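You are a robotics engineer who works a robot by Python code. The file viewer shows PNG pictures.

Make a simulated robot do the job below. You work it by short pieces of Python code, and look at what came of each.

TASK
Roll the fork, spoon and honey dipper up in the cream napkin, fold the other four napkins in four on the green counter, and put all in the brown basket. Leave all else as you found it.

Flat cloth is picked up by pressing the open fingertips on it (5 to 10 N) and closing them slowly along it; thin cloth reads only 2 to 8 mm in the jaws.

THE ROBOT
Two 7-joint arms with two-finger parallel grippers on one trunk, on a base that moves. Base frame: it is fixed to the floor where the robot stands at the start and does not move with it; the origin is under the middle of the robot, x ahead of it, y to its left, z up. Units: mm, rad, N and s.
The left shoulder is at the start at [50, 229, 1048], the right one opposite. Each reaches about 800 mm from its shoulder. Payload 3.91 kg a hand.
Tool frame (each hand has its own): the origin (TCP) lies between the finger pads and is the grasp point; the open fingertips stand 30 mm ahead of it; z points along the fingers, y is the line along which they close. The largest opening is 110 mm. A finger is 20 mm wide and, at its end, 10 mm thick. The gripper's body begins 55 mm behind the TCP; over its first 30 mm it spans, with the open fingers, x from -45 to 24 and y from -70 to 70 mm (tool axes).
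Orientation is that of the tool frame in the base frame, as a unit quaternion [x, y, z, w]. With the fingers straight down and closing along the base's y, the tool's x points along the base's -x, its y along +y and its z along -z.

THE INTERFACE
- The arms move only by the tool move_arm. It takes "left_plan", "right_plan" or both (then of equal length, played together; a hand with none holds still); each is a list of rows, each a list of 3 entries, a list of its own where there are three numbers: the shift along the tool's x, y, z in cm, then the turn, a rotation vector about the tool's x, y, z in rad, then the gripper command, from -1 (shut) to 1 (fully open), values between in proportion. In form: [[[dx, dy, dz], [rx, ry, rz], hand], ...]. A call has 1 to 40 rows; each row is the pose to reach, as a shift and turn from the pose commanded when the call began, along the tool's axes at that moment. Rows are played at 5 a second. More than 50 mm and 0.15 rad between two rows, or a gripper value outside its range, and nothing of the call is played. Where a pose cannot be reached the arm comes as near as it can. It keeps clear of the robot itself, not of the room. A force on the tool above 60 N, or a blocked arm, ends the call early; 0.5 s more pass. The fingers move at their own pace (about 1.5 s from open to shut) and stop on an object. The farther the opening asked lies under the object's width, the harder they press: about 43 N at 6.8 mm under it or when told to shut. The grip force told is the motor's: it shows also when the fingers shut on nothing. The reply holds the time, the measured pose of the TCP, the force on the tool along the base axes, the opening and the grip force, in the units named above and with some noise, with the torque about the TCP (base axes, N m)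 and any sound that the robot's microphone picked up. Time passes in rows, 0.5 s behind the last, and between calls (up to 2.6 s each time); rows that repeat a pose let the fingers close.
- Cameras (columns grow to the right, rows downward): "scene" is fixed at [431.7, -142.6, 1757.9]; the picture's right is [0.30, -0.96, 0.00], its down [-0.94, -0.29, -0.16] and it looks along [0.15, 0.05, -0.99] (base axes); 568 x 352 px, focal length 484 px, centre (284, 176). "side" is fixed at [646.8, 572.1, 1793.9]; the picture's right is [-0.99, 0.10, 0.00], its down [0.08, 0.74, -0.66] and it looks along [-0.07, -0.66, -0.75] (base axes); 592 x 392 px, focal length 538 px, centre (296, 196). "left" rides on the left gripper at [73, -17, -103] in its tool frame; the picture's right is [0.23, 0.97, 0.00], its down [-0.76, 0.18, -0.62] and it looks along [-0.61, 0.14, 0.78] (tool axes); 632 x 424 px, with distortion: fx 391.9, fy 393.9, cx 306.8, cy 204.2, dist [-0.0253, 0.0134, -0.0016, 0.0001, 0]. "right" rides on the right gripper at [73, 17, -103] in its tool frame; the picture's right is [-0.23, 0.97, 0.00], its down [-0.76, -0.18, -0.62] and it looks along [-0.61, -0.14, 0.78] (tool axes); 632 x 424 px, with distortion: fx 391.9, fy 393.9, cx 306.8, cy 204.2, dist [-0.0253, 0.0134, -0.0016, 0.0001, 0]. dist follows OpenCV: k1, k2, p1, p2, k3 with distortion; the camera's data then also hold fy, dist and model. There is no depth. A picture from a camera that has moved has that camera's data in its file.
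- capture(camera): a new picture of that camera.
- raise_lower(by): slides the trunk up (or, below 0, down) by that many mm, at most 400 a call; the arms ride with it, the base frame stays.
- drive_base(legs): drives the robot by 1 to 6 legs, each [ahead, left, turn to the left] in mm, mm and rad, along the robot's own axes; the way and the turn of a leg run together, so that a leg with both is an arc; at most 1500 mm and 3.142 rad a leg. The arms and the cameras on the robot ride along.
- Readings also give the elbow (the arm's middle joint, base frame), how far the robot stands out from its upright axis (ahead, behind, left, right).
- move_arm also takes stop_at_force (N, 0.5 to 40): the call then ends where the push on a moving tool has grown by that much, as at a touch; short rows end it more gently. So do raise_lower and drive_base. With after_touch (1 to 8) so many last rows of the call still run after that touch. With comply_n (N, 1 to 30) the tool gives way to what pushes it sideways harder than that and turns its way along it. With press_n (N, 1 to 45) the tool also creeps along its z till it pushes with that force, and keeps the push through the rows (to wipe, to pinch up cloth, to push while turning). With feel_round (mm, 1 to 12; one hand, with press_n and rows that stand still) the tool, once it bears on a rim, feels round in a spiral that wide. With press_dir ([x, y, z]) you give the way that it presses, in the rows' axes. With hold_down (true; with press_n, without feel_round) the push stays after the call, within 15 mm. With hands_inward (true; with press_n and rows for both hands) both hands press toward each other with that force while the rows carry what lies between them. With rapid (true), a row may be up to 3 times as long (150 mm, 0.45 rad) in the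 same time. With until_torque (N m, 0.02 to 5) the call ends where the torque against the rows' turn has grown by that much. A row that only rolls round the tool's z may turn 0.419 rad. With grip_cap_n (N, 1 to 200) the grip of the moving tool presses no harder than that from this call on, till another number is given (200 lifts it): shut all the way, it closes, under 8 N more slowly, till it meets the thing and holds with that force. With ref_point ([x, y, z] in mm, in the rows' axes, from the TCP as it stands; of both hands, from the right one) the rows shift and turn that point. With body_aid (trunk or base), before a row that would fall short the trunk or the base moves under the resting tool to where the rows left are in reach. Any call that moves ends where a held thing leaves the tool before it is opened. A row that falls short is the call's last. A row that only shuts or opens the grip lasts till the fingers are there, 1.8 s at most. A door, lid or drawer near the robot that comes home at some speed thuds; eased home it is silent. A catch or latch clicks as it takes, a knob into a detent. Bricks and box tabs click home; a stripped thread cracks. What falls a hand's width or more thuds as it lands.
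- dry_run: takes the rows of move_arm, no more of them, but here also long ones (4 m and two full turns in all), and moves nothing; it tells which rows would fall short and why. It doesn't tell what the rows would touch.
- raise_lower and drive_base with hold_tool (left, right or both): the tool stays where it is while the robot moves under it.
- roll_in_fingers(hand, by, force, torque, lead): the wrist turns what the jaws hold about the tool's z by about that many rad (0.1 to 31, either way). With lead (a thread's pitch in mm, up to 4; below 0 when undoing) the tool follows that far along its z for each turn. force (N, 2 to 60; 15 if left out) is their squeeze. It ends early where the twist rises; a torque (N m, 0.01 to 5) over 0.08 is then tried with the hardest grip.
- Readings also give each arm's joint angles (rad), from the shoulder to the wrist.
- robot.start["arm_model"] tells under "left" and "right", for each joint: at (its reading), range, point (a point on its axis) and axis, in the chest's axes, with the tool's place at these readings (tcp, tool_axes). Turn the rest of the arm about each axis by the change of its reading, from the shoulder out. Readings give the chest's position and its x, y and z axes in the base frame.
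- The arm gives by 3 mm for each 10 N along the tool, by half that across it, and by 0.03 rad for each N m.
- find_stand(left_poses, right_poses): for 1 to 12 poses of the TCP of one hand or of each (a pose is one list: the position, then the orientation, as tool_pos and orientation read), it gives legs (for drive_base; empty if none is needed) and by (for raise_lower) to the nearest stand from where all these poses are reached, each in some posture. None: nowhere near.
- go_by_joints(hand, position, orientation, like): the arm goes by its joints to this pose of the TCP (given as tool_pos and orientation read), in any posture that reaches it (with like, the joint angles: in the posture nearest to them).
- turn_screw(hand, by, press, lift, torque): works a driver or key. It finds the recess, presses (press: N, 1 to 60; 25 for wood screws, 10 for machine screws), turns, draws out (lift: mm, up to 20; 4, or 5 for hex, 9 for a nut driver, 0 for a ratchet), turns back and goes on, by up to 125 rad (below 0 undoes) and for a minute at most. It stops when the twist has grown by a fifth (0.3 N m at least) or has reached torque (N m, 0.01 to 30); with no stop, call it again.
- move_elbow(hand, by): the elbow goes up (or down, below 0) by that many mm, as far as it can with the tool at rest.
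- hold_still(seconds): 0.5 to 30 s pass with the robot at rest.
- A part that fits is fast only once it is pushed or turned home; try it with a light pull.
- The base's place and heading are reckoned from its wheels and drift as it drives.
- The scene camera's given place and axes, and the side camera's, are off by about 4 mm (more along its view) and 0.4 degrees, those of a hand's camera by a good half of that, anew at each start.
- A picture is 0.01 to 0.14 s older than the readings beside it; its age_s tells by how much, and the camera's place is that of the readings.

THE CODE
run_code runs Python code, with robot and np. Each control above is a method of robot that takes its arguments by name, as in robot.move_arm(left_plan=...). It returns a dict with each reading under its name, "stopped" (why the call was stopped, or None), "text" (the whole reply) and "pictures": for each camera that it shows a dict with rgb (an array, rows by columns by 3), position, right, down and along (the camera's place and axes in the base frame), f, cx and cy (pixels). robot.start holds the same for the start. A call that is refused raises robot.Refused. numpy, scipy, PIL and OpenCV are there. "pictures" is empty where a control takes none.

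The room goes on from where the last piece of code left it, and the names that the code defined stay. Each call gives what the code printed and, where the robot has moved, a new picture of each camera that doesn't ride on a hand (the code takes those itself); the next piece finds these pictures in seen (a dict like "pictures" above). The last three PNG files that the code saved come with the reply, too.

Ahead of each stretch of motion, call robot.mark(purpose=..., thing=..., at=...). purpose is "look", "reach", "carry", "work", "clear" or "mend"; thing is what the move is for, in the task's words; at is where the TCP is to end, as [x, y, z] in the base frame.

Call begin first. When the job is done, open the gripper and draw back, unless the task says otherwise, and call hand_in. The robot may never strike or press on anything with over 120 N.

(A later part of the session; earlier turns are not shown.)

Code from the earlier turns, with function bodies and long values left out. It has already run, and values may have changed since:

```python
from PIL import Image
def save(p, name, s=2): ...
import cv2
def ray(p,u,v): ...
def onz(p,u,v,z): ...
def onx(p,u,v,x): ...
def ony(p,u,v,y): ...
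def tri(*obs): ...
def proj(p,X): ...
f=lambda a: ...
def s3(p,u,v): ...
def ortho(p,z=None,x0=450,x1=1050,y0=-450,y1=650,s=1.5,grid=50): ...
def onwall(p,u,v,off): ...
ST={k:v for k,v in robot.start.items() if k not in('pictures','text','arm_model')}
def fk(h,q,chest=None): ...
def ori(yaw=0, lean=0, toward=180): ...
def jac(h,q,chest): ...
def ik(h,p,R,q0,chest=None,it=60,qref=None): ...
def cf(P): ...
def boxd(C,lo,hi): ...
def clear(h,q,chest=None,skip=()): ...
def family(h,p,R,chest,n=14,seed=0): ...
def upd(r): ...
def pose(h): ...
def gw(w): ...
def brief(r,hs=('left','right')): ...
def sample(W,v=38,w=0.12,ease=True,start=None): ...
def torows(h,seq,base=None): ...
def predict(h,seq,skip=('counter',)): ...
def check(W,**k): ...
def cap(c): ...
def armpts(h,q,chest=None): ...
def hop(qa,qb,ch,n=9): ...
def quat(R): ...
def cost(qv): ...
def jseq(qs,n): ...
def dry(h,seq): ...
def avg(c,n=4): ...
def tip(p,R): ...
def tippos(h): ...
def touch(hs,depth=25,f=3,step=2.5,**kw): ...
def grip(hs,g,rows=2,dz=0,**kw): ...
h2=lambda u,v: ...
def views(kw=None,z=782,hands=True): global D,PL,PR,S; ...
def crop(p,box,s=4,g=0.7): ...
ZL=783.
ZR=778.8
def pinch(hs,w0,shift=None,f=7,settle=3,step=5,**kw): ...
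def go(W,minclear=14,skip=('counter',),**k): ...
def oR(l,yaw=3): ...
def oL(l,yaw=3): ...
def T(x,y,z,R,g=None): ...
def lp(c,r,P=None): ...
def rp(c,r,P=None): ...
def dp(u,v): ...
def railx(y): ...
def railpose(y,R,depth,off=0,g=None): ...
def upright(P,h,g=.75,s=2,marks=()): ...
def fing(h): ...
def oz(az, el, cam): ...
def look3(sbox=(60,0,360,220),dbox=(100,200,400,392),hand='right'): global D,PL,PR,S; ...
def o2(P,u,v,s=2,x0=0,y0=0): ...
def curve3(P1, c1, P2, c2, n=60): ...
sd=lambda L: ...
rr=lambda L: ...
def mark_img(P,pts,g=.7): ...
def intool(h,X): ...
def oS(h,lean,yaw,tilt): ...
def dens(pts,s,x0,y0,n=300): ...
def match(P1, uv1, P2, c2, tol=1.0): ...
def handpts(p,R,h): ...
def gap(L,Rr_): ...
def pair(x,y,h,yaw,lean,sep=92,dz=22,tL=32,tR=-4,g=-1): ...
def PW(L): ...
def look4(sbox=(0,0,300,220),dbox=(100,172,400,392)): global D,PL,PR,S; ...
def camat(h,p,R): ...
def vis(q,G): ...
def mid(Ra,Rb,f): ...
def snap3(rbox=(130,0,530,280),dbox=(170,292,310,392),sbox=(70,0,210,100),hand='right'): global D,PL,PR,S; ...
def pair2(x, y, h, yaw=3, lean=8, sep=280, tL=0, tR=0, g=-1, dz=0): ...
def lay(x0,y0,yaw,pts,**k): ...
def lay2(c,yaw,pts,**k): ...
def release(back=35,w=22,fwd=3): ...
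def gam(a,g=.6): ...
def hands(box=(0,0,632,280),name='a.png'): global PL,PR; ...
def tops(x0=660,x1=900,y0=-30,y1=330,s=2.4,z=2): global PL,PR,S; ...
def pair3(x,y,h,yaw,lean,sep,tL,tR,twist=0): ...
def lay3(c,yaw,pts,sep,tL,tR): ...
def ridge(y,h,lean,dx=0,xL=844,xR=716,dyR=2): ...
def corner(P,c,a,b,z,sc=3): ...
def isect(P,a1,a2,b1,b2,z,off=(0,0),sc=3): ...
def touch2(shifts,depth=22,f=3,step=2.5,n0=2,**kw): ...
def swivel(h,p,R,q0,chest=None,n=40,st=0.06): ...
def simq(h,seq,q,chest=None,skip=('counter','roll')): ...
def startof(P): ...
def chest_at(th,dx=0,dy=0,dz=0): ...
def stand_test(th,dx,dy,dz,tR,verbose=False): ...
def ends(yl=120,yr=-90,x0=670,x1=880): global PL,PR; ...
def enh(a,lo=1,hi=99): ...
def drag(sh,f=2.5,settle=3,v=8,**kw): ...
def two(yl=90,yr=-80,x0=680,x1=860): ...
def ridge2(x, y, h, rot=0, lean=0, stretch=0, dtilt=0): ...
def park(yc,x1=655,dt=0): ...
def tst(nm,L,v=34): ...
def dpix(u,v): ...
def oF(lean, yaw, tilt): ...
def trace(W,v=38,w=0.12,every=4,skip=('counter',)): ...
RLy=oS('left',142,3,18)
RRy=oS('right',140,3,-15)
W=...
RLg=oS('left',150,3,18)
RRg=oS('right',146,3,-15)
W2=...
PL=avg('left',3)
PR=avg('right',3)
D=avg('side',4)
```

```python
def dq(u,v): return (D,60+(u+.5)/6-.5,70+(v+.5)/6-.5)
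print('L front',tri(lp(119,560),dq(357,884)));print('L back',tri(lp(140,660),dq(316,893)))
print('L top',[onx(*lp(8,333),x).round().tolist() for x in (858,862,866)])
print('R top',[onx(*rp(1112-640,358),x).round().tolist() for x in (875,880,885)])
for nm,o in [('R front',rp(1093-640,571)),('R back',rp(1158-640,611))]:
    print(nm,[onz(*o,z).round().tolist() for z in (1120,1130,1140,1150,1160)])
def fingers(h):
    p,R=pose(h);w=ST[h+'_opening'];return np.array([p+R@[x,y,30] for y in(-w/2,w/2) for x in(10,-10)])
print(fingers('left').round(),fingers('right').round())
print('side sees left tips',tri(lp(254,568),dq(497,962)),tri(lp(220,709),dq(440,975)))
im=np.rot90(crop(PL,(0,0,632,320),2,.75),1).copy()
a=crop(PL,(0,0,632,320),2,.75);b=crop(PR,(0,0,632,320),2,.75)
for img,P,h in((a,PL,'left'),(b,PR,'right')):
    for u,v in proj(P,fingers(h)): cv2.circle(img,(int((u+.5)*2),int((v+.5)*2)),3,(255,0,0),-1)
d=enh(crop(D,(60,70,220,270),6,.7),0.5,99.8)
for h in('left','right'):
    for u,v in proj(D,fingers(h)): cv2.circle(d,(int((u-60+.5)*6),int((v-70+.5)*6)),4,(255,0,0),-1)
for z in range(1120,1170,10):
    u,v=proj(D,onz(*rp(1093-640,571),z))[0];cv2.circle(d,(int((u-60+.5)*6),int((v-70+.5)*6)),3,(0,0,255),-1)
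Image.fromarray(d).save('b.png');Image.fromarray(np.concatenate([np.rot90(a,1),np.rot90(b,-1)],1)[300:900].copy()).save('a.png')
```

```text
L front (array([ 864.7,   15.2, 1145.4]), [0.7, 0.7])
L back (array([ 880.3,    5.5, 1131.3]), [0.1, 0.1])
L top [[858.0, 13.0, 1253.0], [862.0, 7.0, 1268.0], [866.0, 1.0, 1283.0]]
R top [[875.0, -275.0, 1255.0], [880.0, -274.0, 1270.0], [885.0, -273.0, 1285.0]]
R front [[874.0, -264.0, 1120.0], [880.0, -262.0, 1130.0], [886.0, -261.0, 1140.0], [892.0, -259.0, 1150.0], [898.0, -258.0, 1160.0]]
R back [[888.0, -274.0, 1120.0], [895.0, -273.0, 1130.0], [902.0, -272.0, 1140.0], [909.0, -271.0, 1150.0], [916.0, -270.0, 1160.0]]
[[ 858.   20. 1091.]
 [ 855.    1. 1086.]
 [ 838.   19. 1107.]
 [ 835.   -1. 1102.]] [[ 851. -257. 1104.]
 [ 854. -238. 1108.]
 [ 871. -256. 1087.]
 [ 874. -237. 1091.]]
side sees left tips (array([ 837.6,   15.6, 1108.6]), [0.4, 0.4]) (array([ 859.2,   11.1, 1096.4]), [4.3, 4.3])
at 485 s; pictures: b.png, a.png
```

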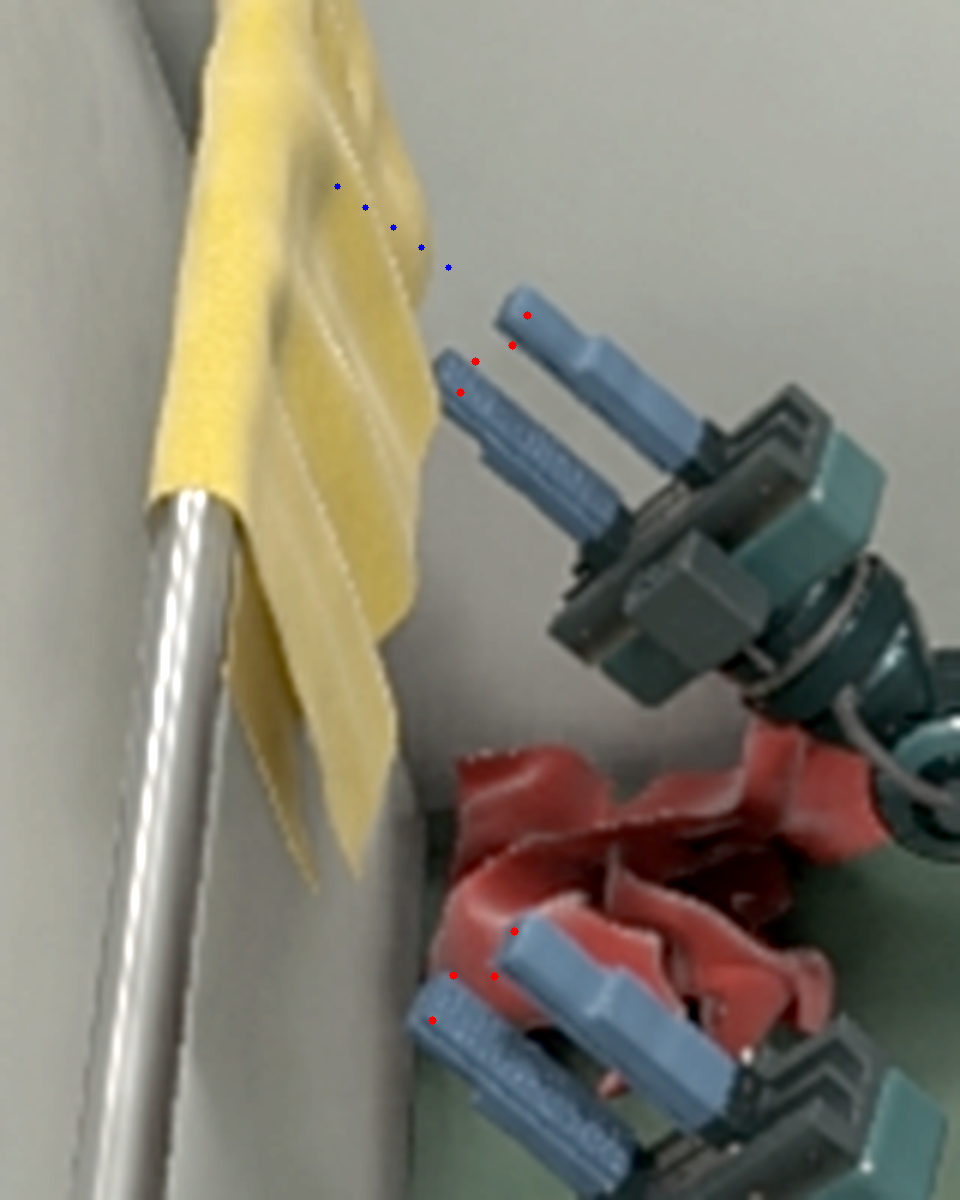

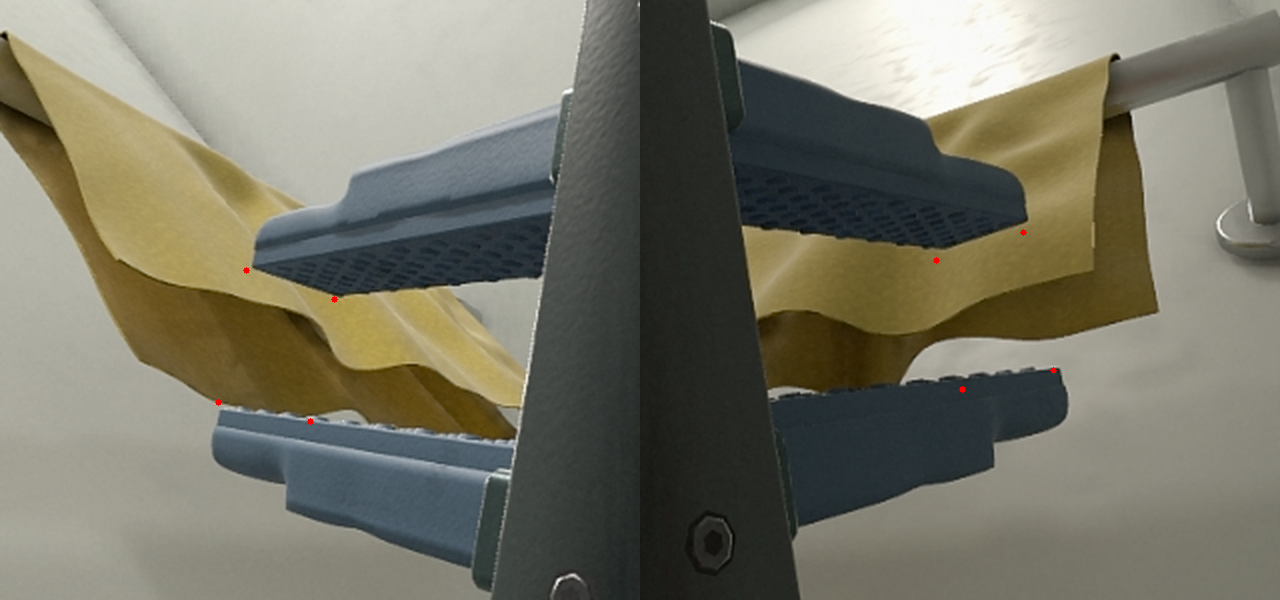

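```python
RLg=oS('left',150,3,18);RRg=oS('right',146,3,-15)
W={'left':[T(852,7,1128,RLg,gw(26)),T(859,6,1145,RLg,gw(26))],'right':[T(870,-250,1118,RRg,gw(26)),T(877,-253,1135,RRg,gw(26))]}
robot.mark(purpose='reach',thing='yellow napkin',at=W['right'][-1][0].tolist())
PL0,PR0=PL,PR
r=go(W,v=12,minclear=14,hold=2)
def yl():
    global PL,PR,D
    PL=avg('left',3);PR=avg('right',3);D=avg('side',4)
    Image.fromarray(np.concatenate([np.rot90(crop(PL,(160,0,460,240),3,.75),1),np.rot90(crop(PR,(130,0,430,240),3,.75),-1)],1).copy()).save('a.png')
    Image.fromarray(enh(crop(D,(60,70,220,270),6,.7),0.5,99.8)).save('b.png')
yl()
```

```text
t 487.2 stopped None
  left [ 844.3   14.8 1120.7] z [ 0.49 -0.28  0.82] F [-4.9, 4.2, 0.3] open 25.1 gf 0.0 el [ 598.  295. 1091.] q [ 1.24  0.16 -1.82  0.95 -1.38 -1.46  0.6 ] (53, 'back', 'hand')
  right [ 859.7 -246.  1111.3] z [ 0.55 -0.23  0.8 ] F [1.5, 2.2, -1.9] open 26.4 gf 0.1 el [ 494. -232. 1105.] q [ 1.3   0.21 -2.07  0.61 -0.92 -1.55  1.44] (22, 'part', 'hand')
  * left_mean force [-4.89, 4.2, 0.22]
  * right_mean force [1.57, 2.27, -1.87]
  * left joints allow a turn about the tool's z of [3.665, -2.269]
  * right joints allow a turn about the tool's z of [1.571, -4.538]
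at 487 s; pictures: scene, side, a.png, b.png
```

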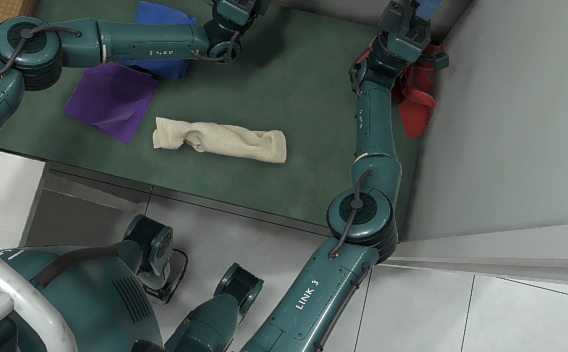

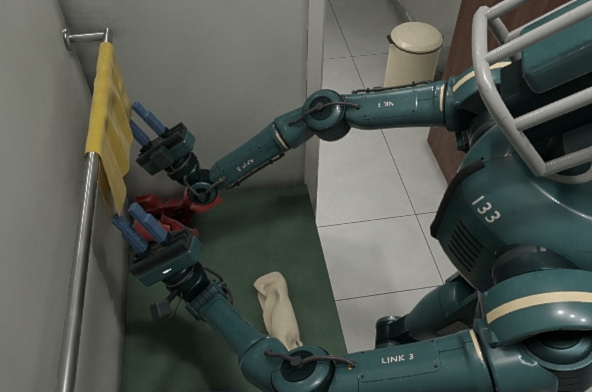

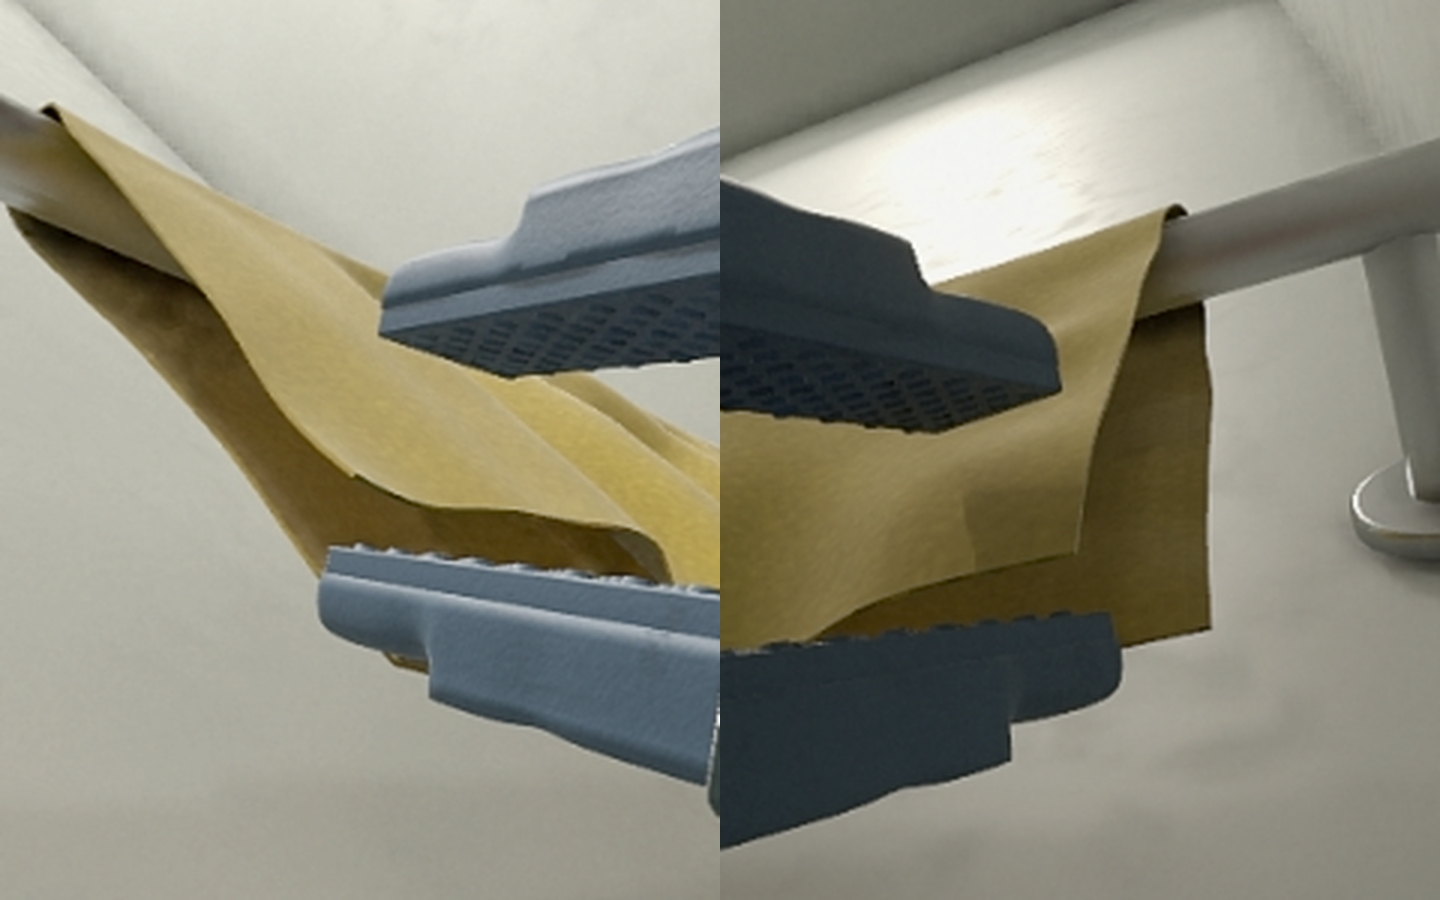

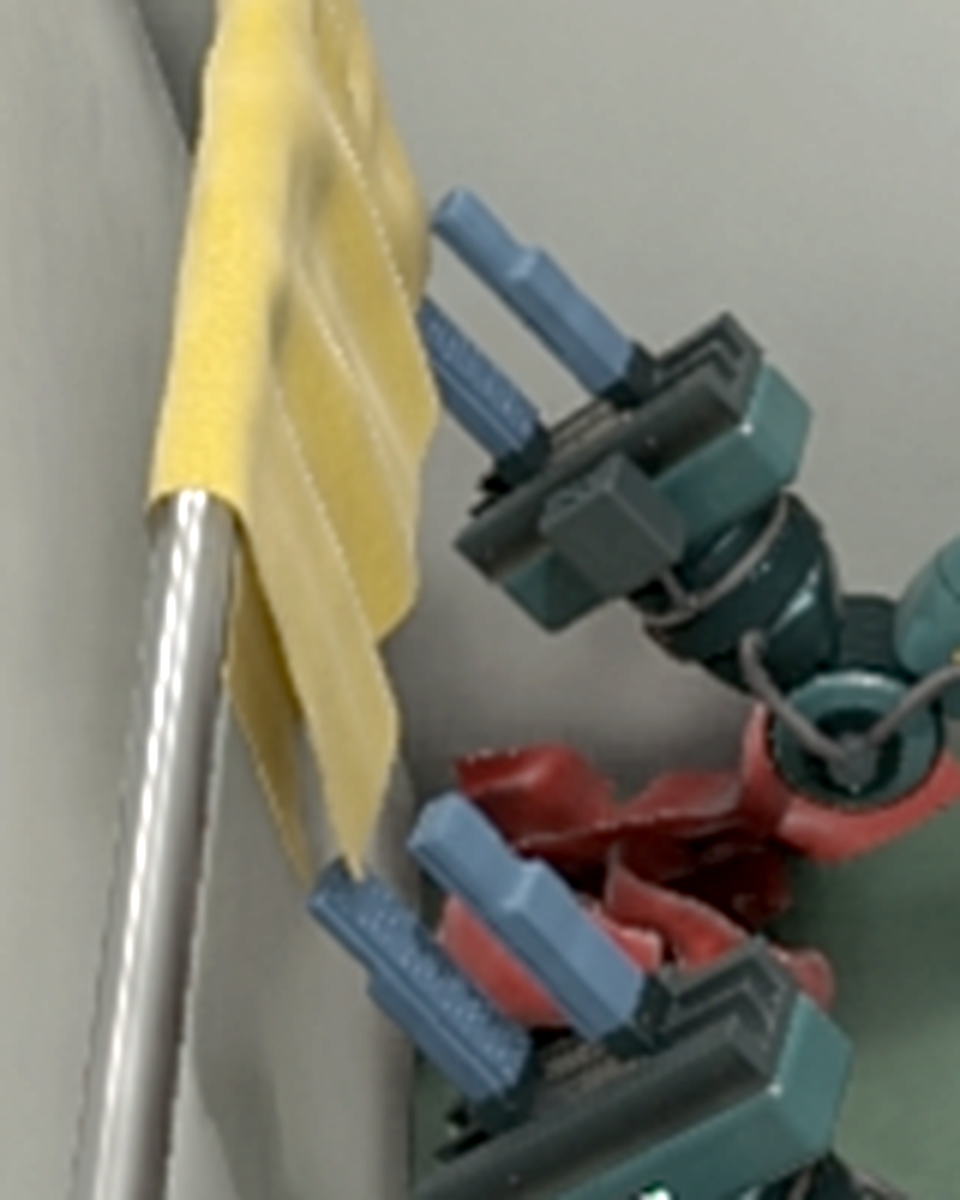

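```python
def lq(c,r): return (PL,160+(899-r+.5)/3-.5,(c+.5)/3-.5)
def rq(c,r): return (PR,130+(r+.5)/3-.5,(719-(c-720)+.5)/3-.5)
for nm,a,b,h in [('Lf',lp(119,560,PL0),lq(355,475),'left'),('Rf',rp(1093-640,571,PR0),rq(1077,553),'right'),('Rb',rp(1158-640,611,PR0),rq(1210,628),'right')]:
    X,g=tri(a,b);p,R=pose(h);print(nm,X,g,'in tool',(R.T@(X-p)).round(1))
print(tri(lq(355,475),dq(357,884)), tri(lq(380,334),dq(412,843)),fingers('left').round(1))
```

```text
Lf [ 861.9   17.7 1141.6] [0.1, 0.1] in tool [10.2 -4.8 25. ]
Rf [ 873.7 -263.9 1119.6] [0.2, 0.2] in tool [14.3  6.3 18.5]
Rb [ 892.9 -273.2 1127.3] [0.3, 0.3] in tool [19.9 17.6 37.3]
(array([ 864.4,   14.8, 1145. ]), [1.1, 1.1]) (array([ 848.9,   12.4, 1156.2]), [0.2, 0.2]) [[ 871.    16.4 1141.7]
 [ 868.9   -2.7 1136.4]
 [ 849.3   15.3 1154.3]
 [ 847.2   -3.9 1149. ]]
at 487 s; pictures: none, as the robot has not moved
```

```python
W={'left':[T(862,6,1161,RLg,gw(26))],'right':[T(876,-256,1146,RRg,gw(26))]}
r=go(W,v=5,minclear=14,hold=1)
yl()
```

```text
t 488.9 stopped None
  left [ 847.6   14.2 1136.9] z [ 0.49 -0.28  0.82] F [-5.0, 3.9, 0.1] open 25.1 gf 0.0 el [ 601.  298. 1100.] q [ 1.27  0.18 -1.81  0.98 -1.37 -1.44  0.59] (50, 'back', 'hand')
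  right [ 859.9 -249.1 1122.4] z [ 0.55 -0.23  0.8 ] F [1.6, 2.1, -1.9] open 26.4 gf 0.0 el [ 494. -240. 1113.] q [ 1.33  0.24 -2.07  0.66 -0.92 -1.54  1.42] (19, 'part', 'hand')
  * left joints allow a turn about the tool's z of [3.665, -2.269]
  * right joints allow a turn about the tool's z of [1.571, -4.538]
at 489 s; pictures: scene, side, a.png, b.png
```

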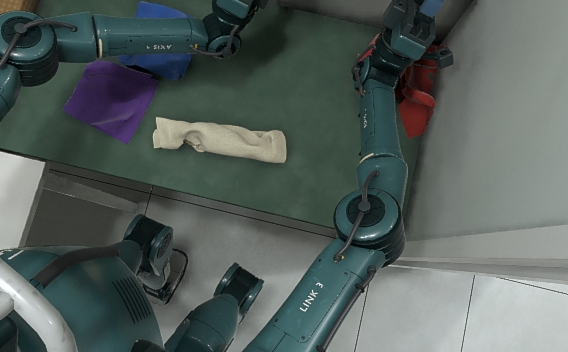

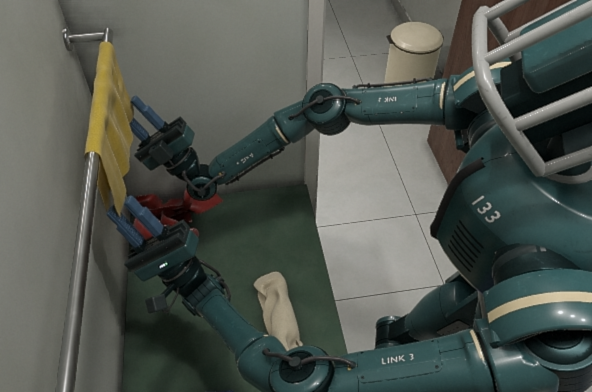

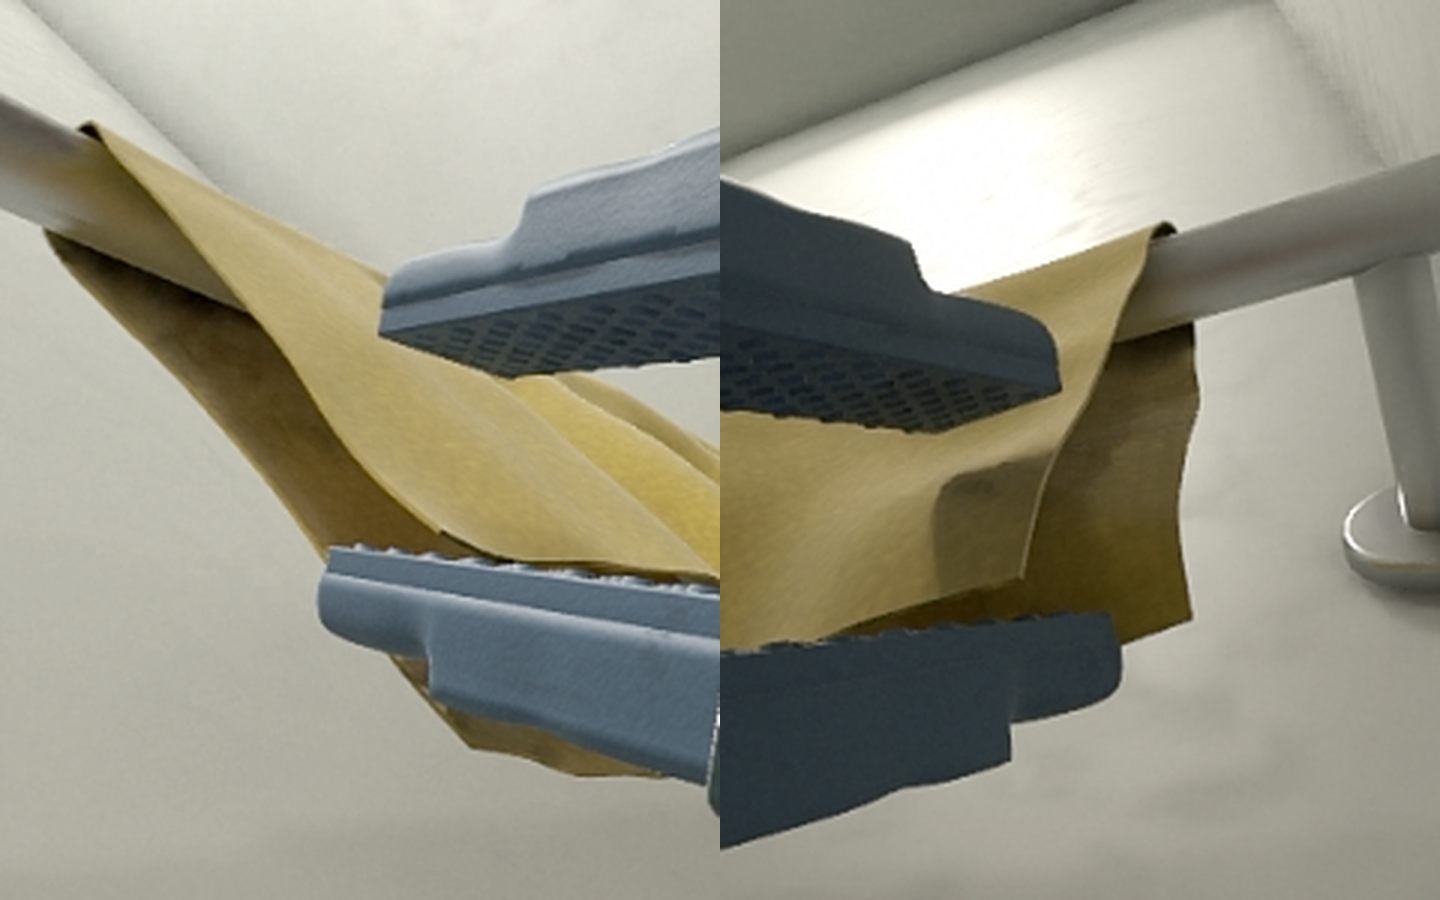

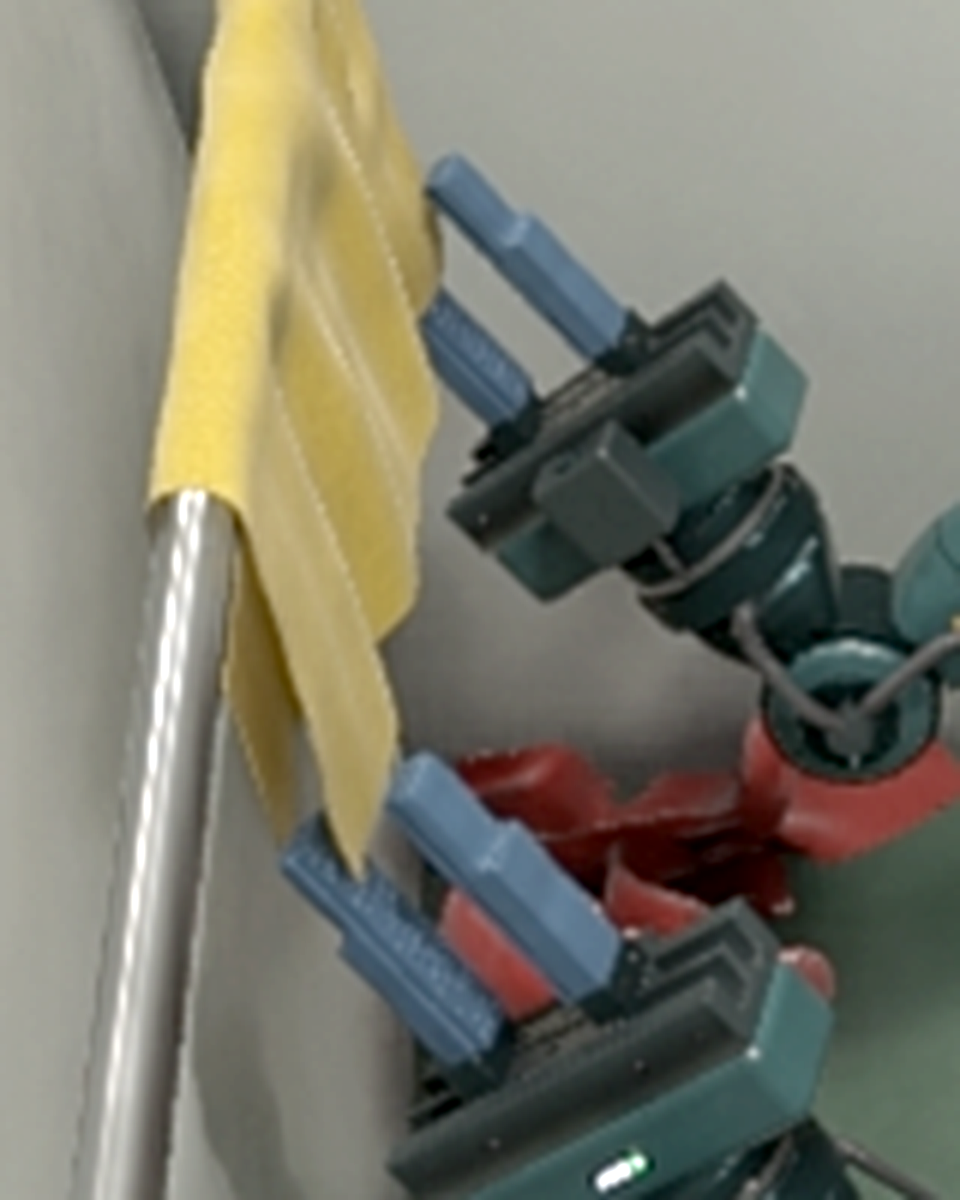

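```python
robot.mark(purpose='work',thing='yellow napkin',at=pose('right')[0].tolist())
r=grip(['left','right'],-1,rows=2)
yl()
```

```text
t 489.9 stopped None
  left [ 847.6   14.1 1136.1] z [ 0.49 -0.28  0.83] F [-4.9, 4.1, 0.1] open 1.6 gf 43.4 el [ 600.  296. 1098.] q [ 1.26  0.17 -1.8   0.97 -1.38 -1.45  0.6 ] (50, 'back', 'hand')
  right [ 859.9 -248.9 1122.6] z [ 0.55 -0.23  0.8 ] F [1.5, 2.3, -1.7] open 1.9 gf 43.5 el [ 494. -241. 1114.] q [ 1.33  0.24 -2.06  0.67 -0.92 -1.54  1.42] (21, 'part', 'hand')
  * left_mean force [-4.95, 4.1, 0.11]
  * right_mean force [1.57, 2.24, -1.91]
  * left joints allow a turn about the tool's z of [3.665, -2.269]
  * right joints allow a turn about the tool's z of [1.571, -4.538]
at 490 s; pictures: scene, side, a.png, b.png
```

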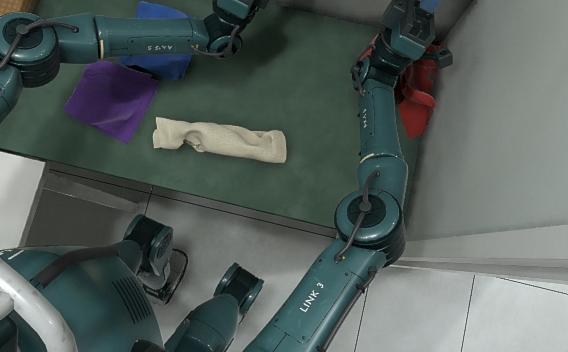

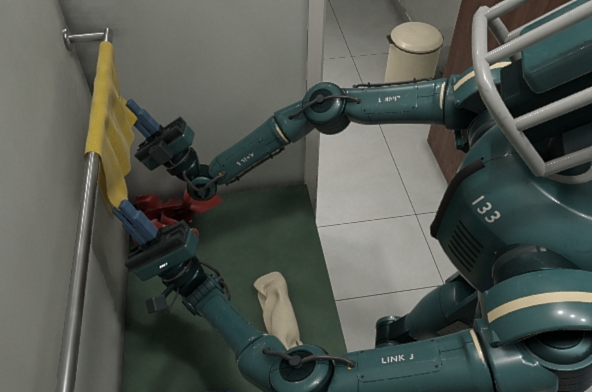

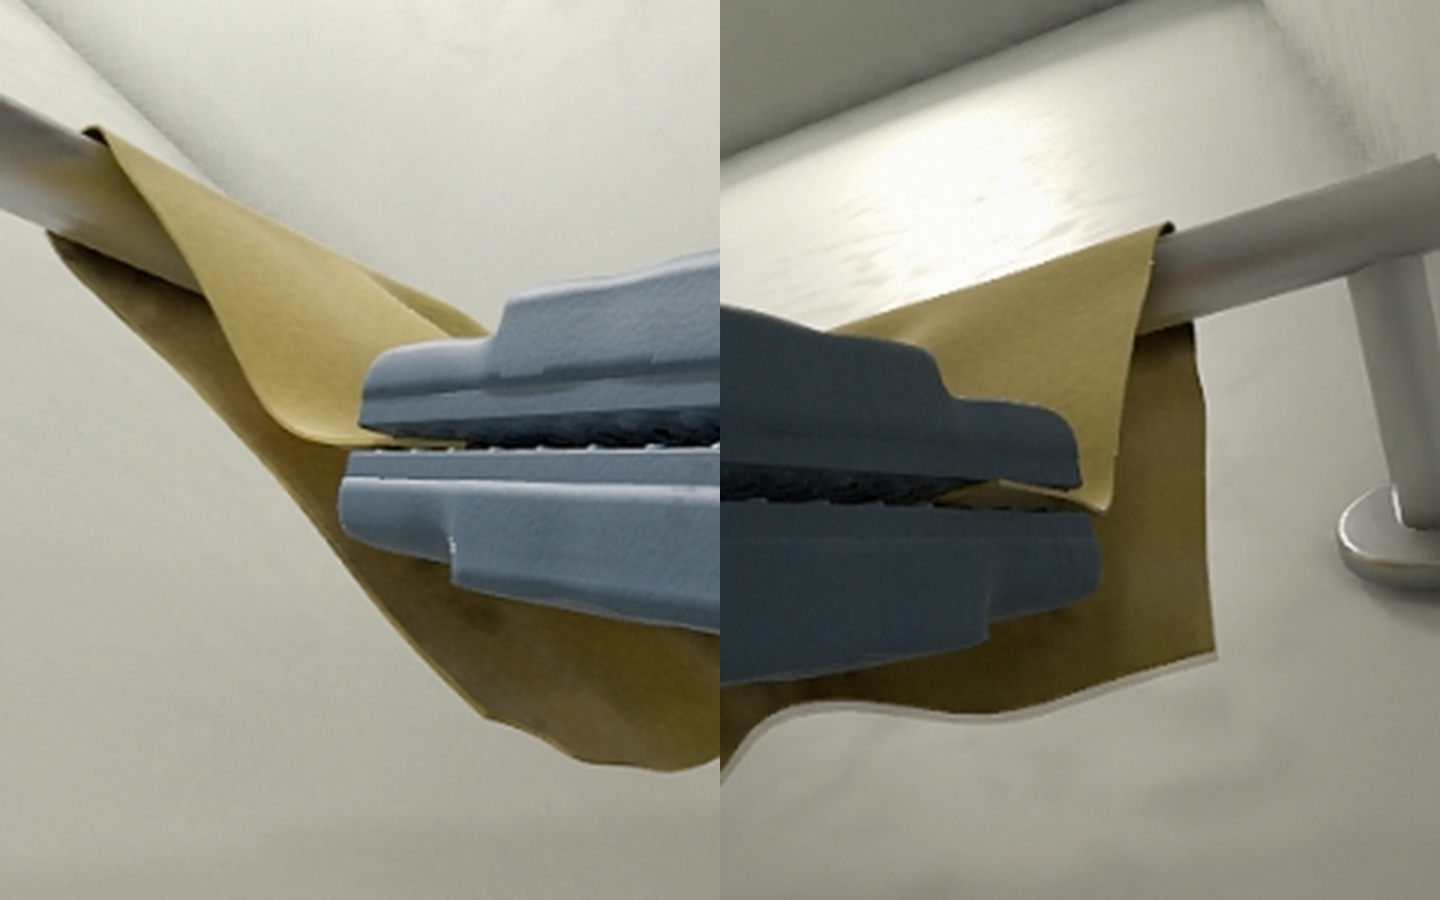

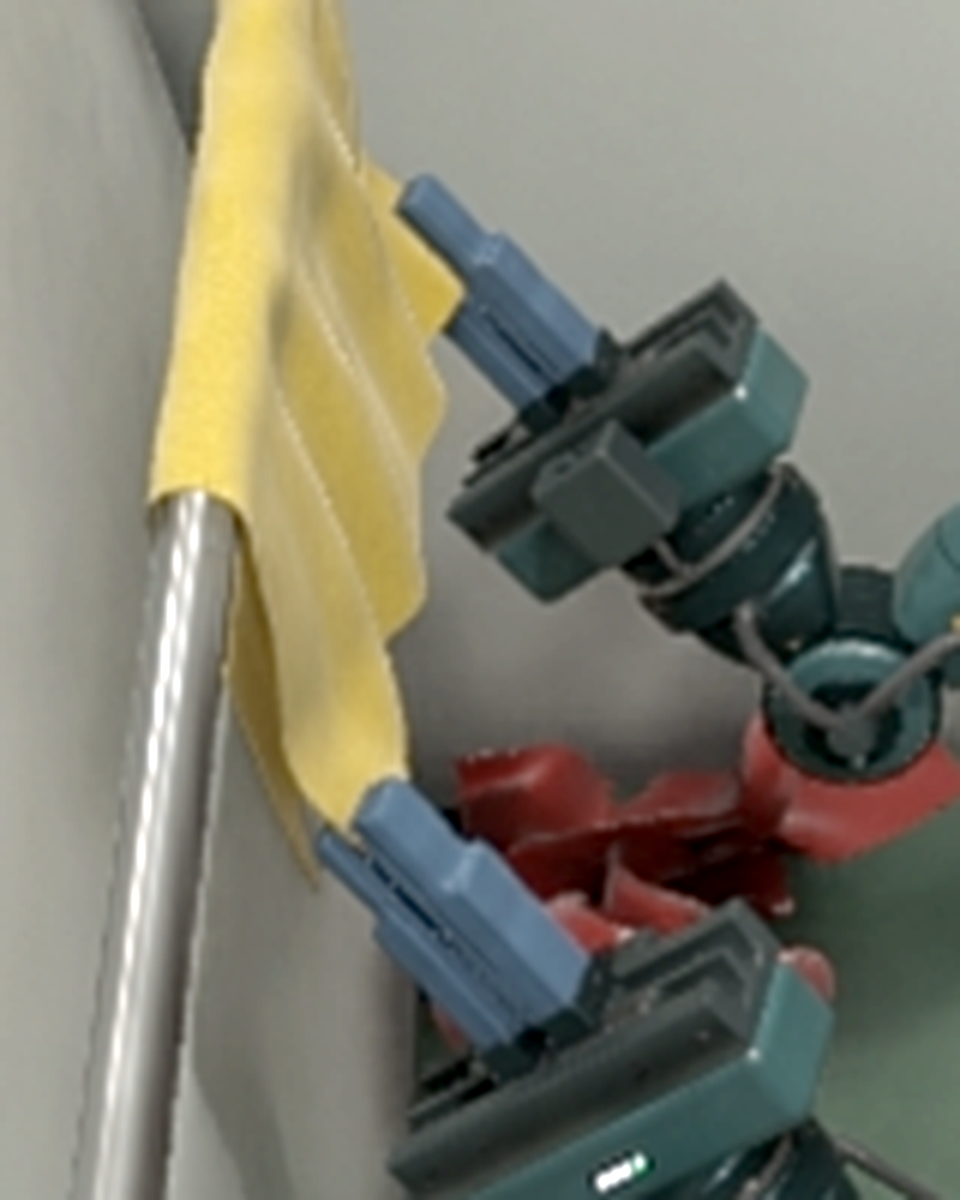

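```python
def pz(x,y,z,lean,sep,tL,tR,yaw=3,dzR=-4): 
    a,b=pair3(x,y,z-ZL,yaw,lean,sep,tL,tR);return a,(b[0]+[0,0,dzR+ZL-ZR],b[1],b[2])
L=[pz(850,-88,1170,134,263,18,-17,3,-10),pz(820,10,1180,105,264,18,-20),pz(780,85,1165,65,265,18,-20),pz(728,78,1128,25,265,18,-17),pz(698,14,1100,6,265,18,-15)]
trace(PW(L),v=30,w=0.11,every=3)
```

```text
left 2 0 [ 1.29  0.43 -1.73  1.49 -1.15 -1.34  0.35] [ 601.  374. 1112.] (93, 'back', 'hand')
    left 5 0 [ 1.33  0.7  -1.64  1.93 -0.77 -1.27  0.17] [ 580.  455. 1134.] (136, 'rail', 'hand')
    left 8 0 [ 1.41  0.93 -1.56  2.2  -0.31 -1.22  0.05] [ 549.  513. 1163.] (126, 'rail', 'hand')
    left 11 0 [ 1.54  1.1  -1.49  2.32  0.24 -1.16 -0.07] [ 513.  553. 1193.] (114, 'rail', 'hand')
    left 14 0 [ 1.68  1.15 -1.43  2.3   0.78 -1.2  -0.22] [ 502.  561. 1214.] (104, 'rail', 'hand')
    left 17 0 [ 1.75  1.1  -1.39  2.19  1.2  -1.31 -0.31] [ 510.  553. 1227.] (97, 'rail', 'hand')
    left 20 0 [ 1.76  1.05 -1.37  2.06  1.52 -1.41 -0.35] [ 522.  541. 1232.] (101, 'rail', 'hand')
    left 23 0 [ 1.73  0.85 -1.39  1.91  1.71 -1.48 -0.26] [ 561.  495. 1234.] (104, 'rail', 'hand')
    left 24 0 [ 1.72  0.82 -1.4   1.88  1.74 -1.48 -0.25] [ 566.  487. 1233.] (104, 'rail', 'hand')
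  worst (58, 'back', 'hand', 0)
    right 2 0 [ 1.48  0.42 -2.06  1.22 -0.82 -1.53  1.07] [ 476. -294. 1159.] (8, 'frame', 'upper')
    right 5 0 [ 1.61  0.48 -1.99  1.62 -0.51 -1.47  0.66] [ 470. -308. 1198.] (-4, 'frame', 'upper')
    right 8 0 [ 1.7   0.43 -1.89  1.81 -0.11 -1.49  0.35] [ 476. -295. 1227.] (7, 'frame', 'upper')
    right 11 0 [ 1.78  0.35 -1.77  1.84  0.32 -1.53  0.11] [ 485. -273. 1252.] (29, 'frame', 'upper')
    right 14 0 [ 1.83  0.32 -1.66  1.79  0.71 -1.56 -0.12] [ 486. -262. 1271.] (40, 'frame', 'upper')
    right 17 0 [ 1.85  0.31 -1.58  1.69  1.04 -1.62 -0.34] [ 486. -259. 1278.] (43, 'frame', 'upper')
    right 20 0 [ 1.84  0.28 -1.53  1.55  1.3  -1.72 -0.53] [ 490. -251. 1276.] (51, 'frame', 'upper')
    right 23 0 [ 1.8   0.37 -1.53  1.47  1.48 -1.82 -0.74] [ 481. -277. 1262.] (25, 'frame', 'upper')
    right 24 0 [ 1.79  0.39 -1.53  1.46  1.5  -1.84 -0.77] [ 479. -281. 1260.] (21, 'frame', 'upper')
  worst (-4, 'frame', 'upper', 4)
every row is in reach
gap 150.1
at 490 s; pictures: scene, side
```

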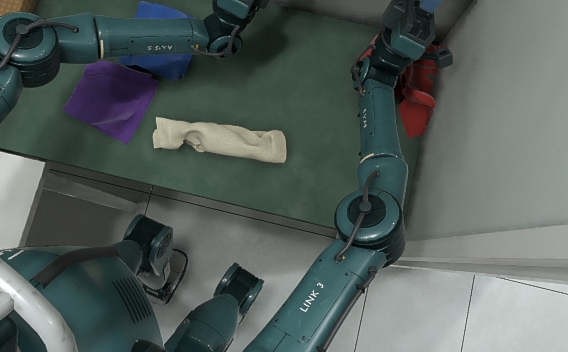

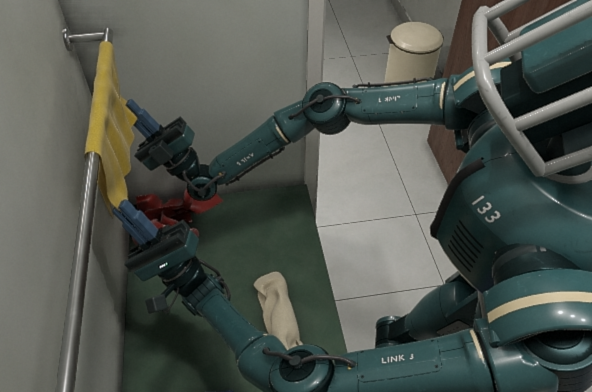

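```python
L=[pz(858,-70,1172,138,262,18,-24,3,-10),pz(832,35,1185,112,263,18,-29),pz(790,100,1170,68,264,18,-25),pz(730,85,1130,25,265,18,-20),pz(698,14,1100,6,265,18,-19)]
trace(PW(L),v=30,w=0.11,every=3)
```

```text
left 2 0 [ 1.31  0.5  -1.75  1.52 -1.18 -1.34  0.4 ] [ 598.  396. 1118.] (84, 'back', 'hand')
    left 5 0 [ 1.37  0.84 -1.68  1.97 -0.81 -1.22  0.26] [ 562.  491. 1148.] (128, 'rail', 'hand')
    left 8 0 [ 1.47  1.05 -1.63  2.21 -0.34 -1.13  0.12] [ 526.  540. 1177.] (117, 'rail', 'hand')
    left 11 0 [ 1.63  1.18 -1.59  2.31  0.23 -1.07 -0.05] [ 495.  568. 1204.] (106, 'rail', 'hand')
    left 14 0 [ 1.78  1.2  -1.54  2.28  0.79 -1.13 -0.23] [ 489.  571. 1224.] (97, 'rail', 'hand')
    left 17 0 [ 1.86  1.14 -1.51  2.18  1.23 -1.25 -0.33] [ 498.  562. 1238.] (92, 'rail', 'hand')
    left 20 0 [ 1.87  1.07 -1.49  2.06  1.55 -1.36 -0.37] [ 513.  547. 1245.] (98, 'rail', 'hand')
    left 23 0 [ 1.82  0.86 -1.51  1.91  1.76 -1.42 -0.27] [ 556.  498. 1251.] (103, 'rail', 'hand')
    left 24 0 [ 1.81  0.83 -1.51  1.88  1.78 -1.42 -0.26] [ 562.  489. 1250.] (104, 'rail', 'hand')
  worst (56, 'back', 'hand', 0)
    right 2 0 [ 1.44  0.3  -1.97  1.15 -0.73 -1.6   0.98] [ 494. -260. 1148.] (41, 'frame', 'upper')
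    right 5 0 [ 1.54  0.27 -1.86  1.49 -0.43 -1.64  0.54] [ 501. -252. 1179.] (49, 'frame', 'upper')
    right 8 0 [ 1.6   0.25 -1.75  1.65 -0.11 -1.66  0.25] [ 504. -244. 1200.] (56, 'part', 'upper')
    right 11 0 [ 1.65  0.22 -1.63  1.7   0.23 -1.68  0.  ] [ 507. -234. 1218.] (66, 'frame', 'upper')
    right 14 0 [ 1.69  0.21 -1.51  1.69  0.56 -1.73 -0.22] [ 506. -232. 1232.] (68, 'frame', 'upper')
    right 17 0 [ 1.7   0.21 -1.41  1.62  0.85 -1.8  -0.41] [ 506. -233. 1237.] (68, 'frame', 'upper')
    right 20 0 [ 1.69  0.2  -1.34  1.52  1.1  -1.9  -0.58] [ 506. -231. 1236.] (69, 'frame', 'upper')
    right 23 0 [ 1.67  0.32 -1.36  1.46  1.3  -1.99 -0.75] [ 493. -264. 1229.] (37, 'frame', 'upper')
    right 24 0 [ 1.68  0.34 -1.38  1.45  1.33 -1.99 -0.77] [ 490. -270. 1231.] (31, 'frame', 'upper')
  worst (31, 'frame', 'upper', 24)
every row is in reach
gap 98.7
at 490 s; pictures: scene, side
```

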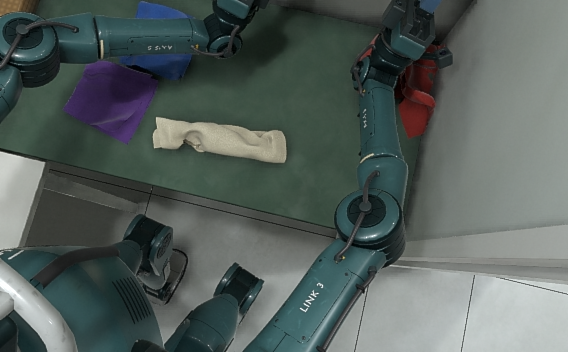

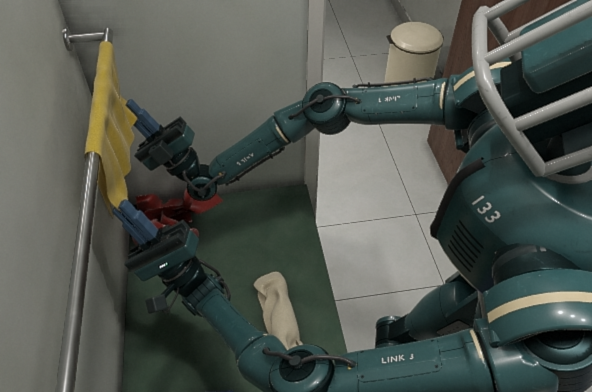

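```python
L=L[:3]+[pz(735,80,1130,28,265,18,-20),pz(702,20,1105,14,265,18,-19)]
robot.mark(purpose='carry',thing='yellow napkin',at=L[-1][1][0].tolist())
r=go(PW(L),v=28,w=0.10,minclear=18,hold=2)
look4((40,0,400,220),(60,100,360,392))
```

```text
t 496.3 stopped None
  left [ 688.2  161.8 1133.3] z [ 0.24 -0.29 -0.92] F [-0.8, 0.5, 0.4] open 1.6 gf 43.2 el [ 552.  500. 1259.] q [ 1.87  0.87 -1.56  1.98  1.68 -1.37 -0.23] (116, 'rail', 'hand')
  right [ 701.1 -103.6 1128.1] z [ 0.24 -0.31 -0.92] F [0.8, 0.4, -0.2] open 1.9 gf 43.0 el [ 477. -282. 1264.] q [ 1.81  0.39 -1.55  1.57  1.4  -1.81 -0.66] (20, 'frame', 'upper')
  * left_mean force [-0.84, 0.39, 0.32]
  * right_mean force [0.74, 0.38, -0.08]
  * left joints allow a turn about the tool's z of [2.793, -3.142]
  * right joints allow a turn about the tool's z of [3.665, -2.269]
at 498 s; pictures: scene, side, a.png, b.png
```

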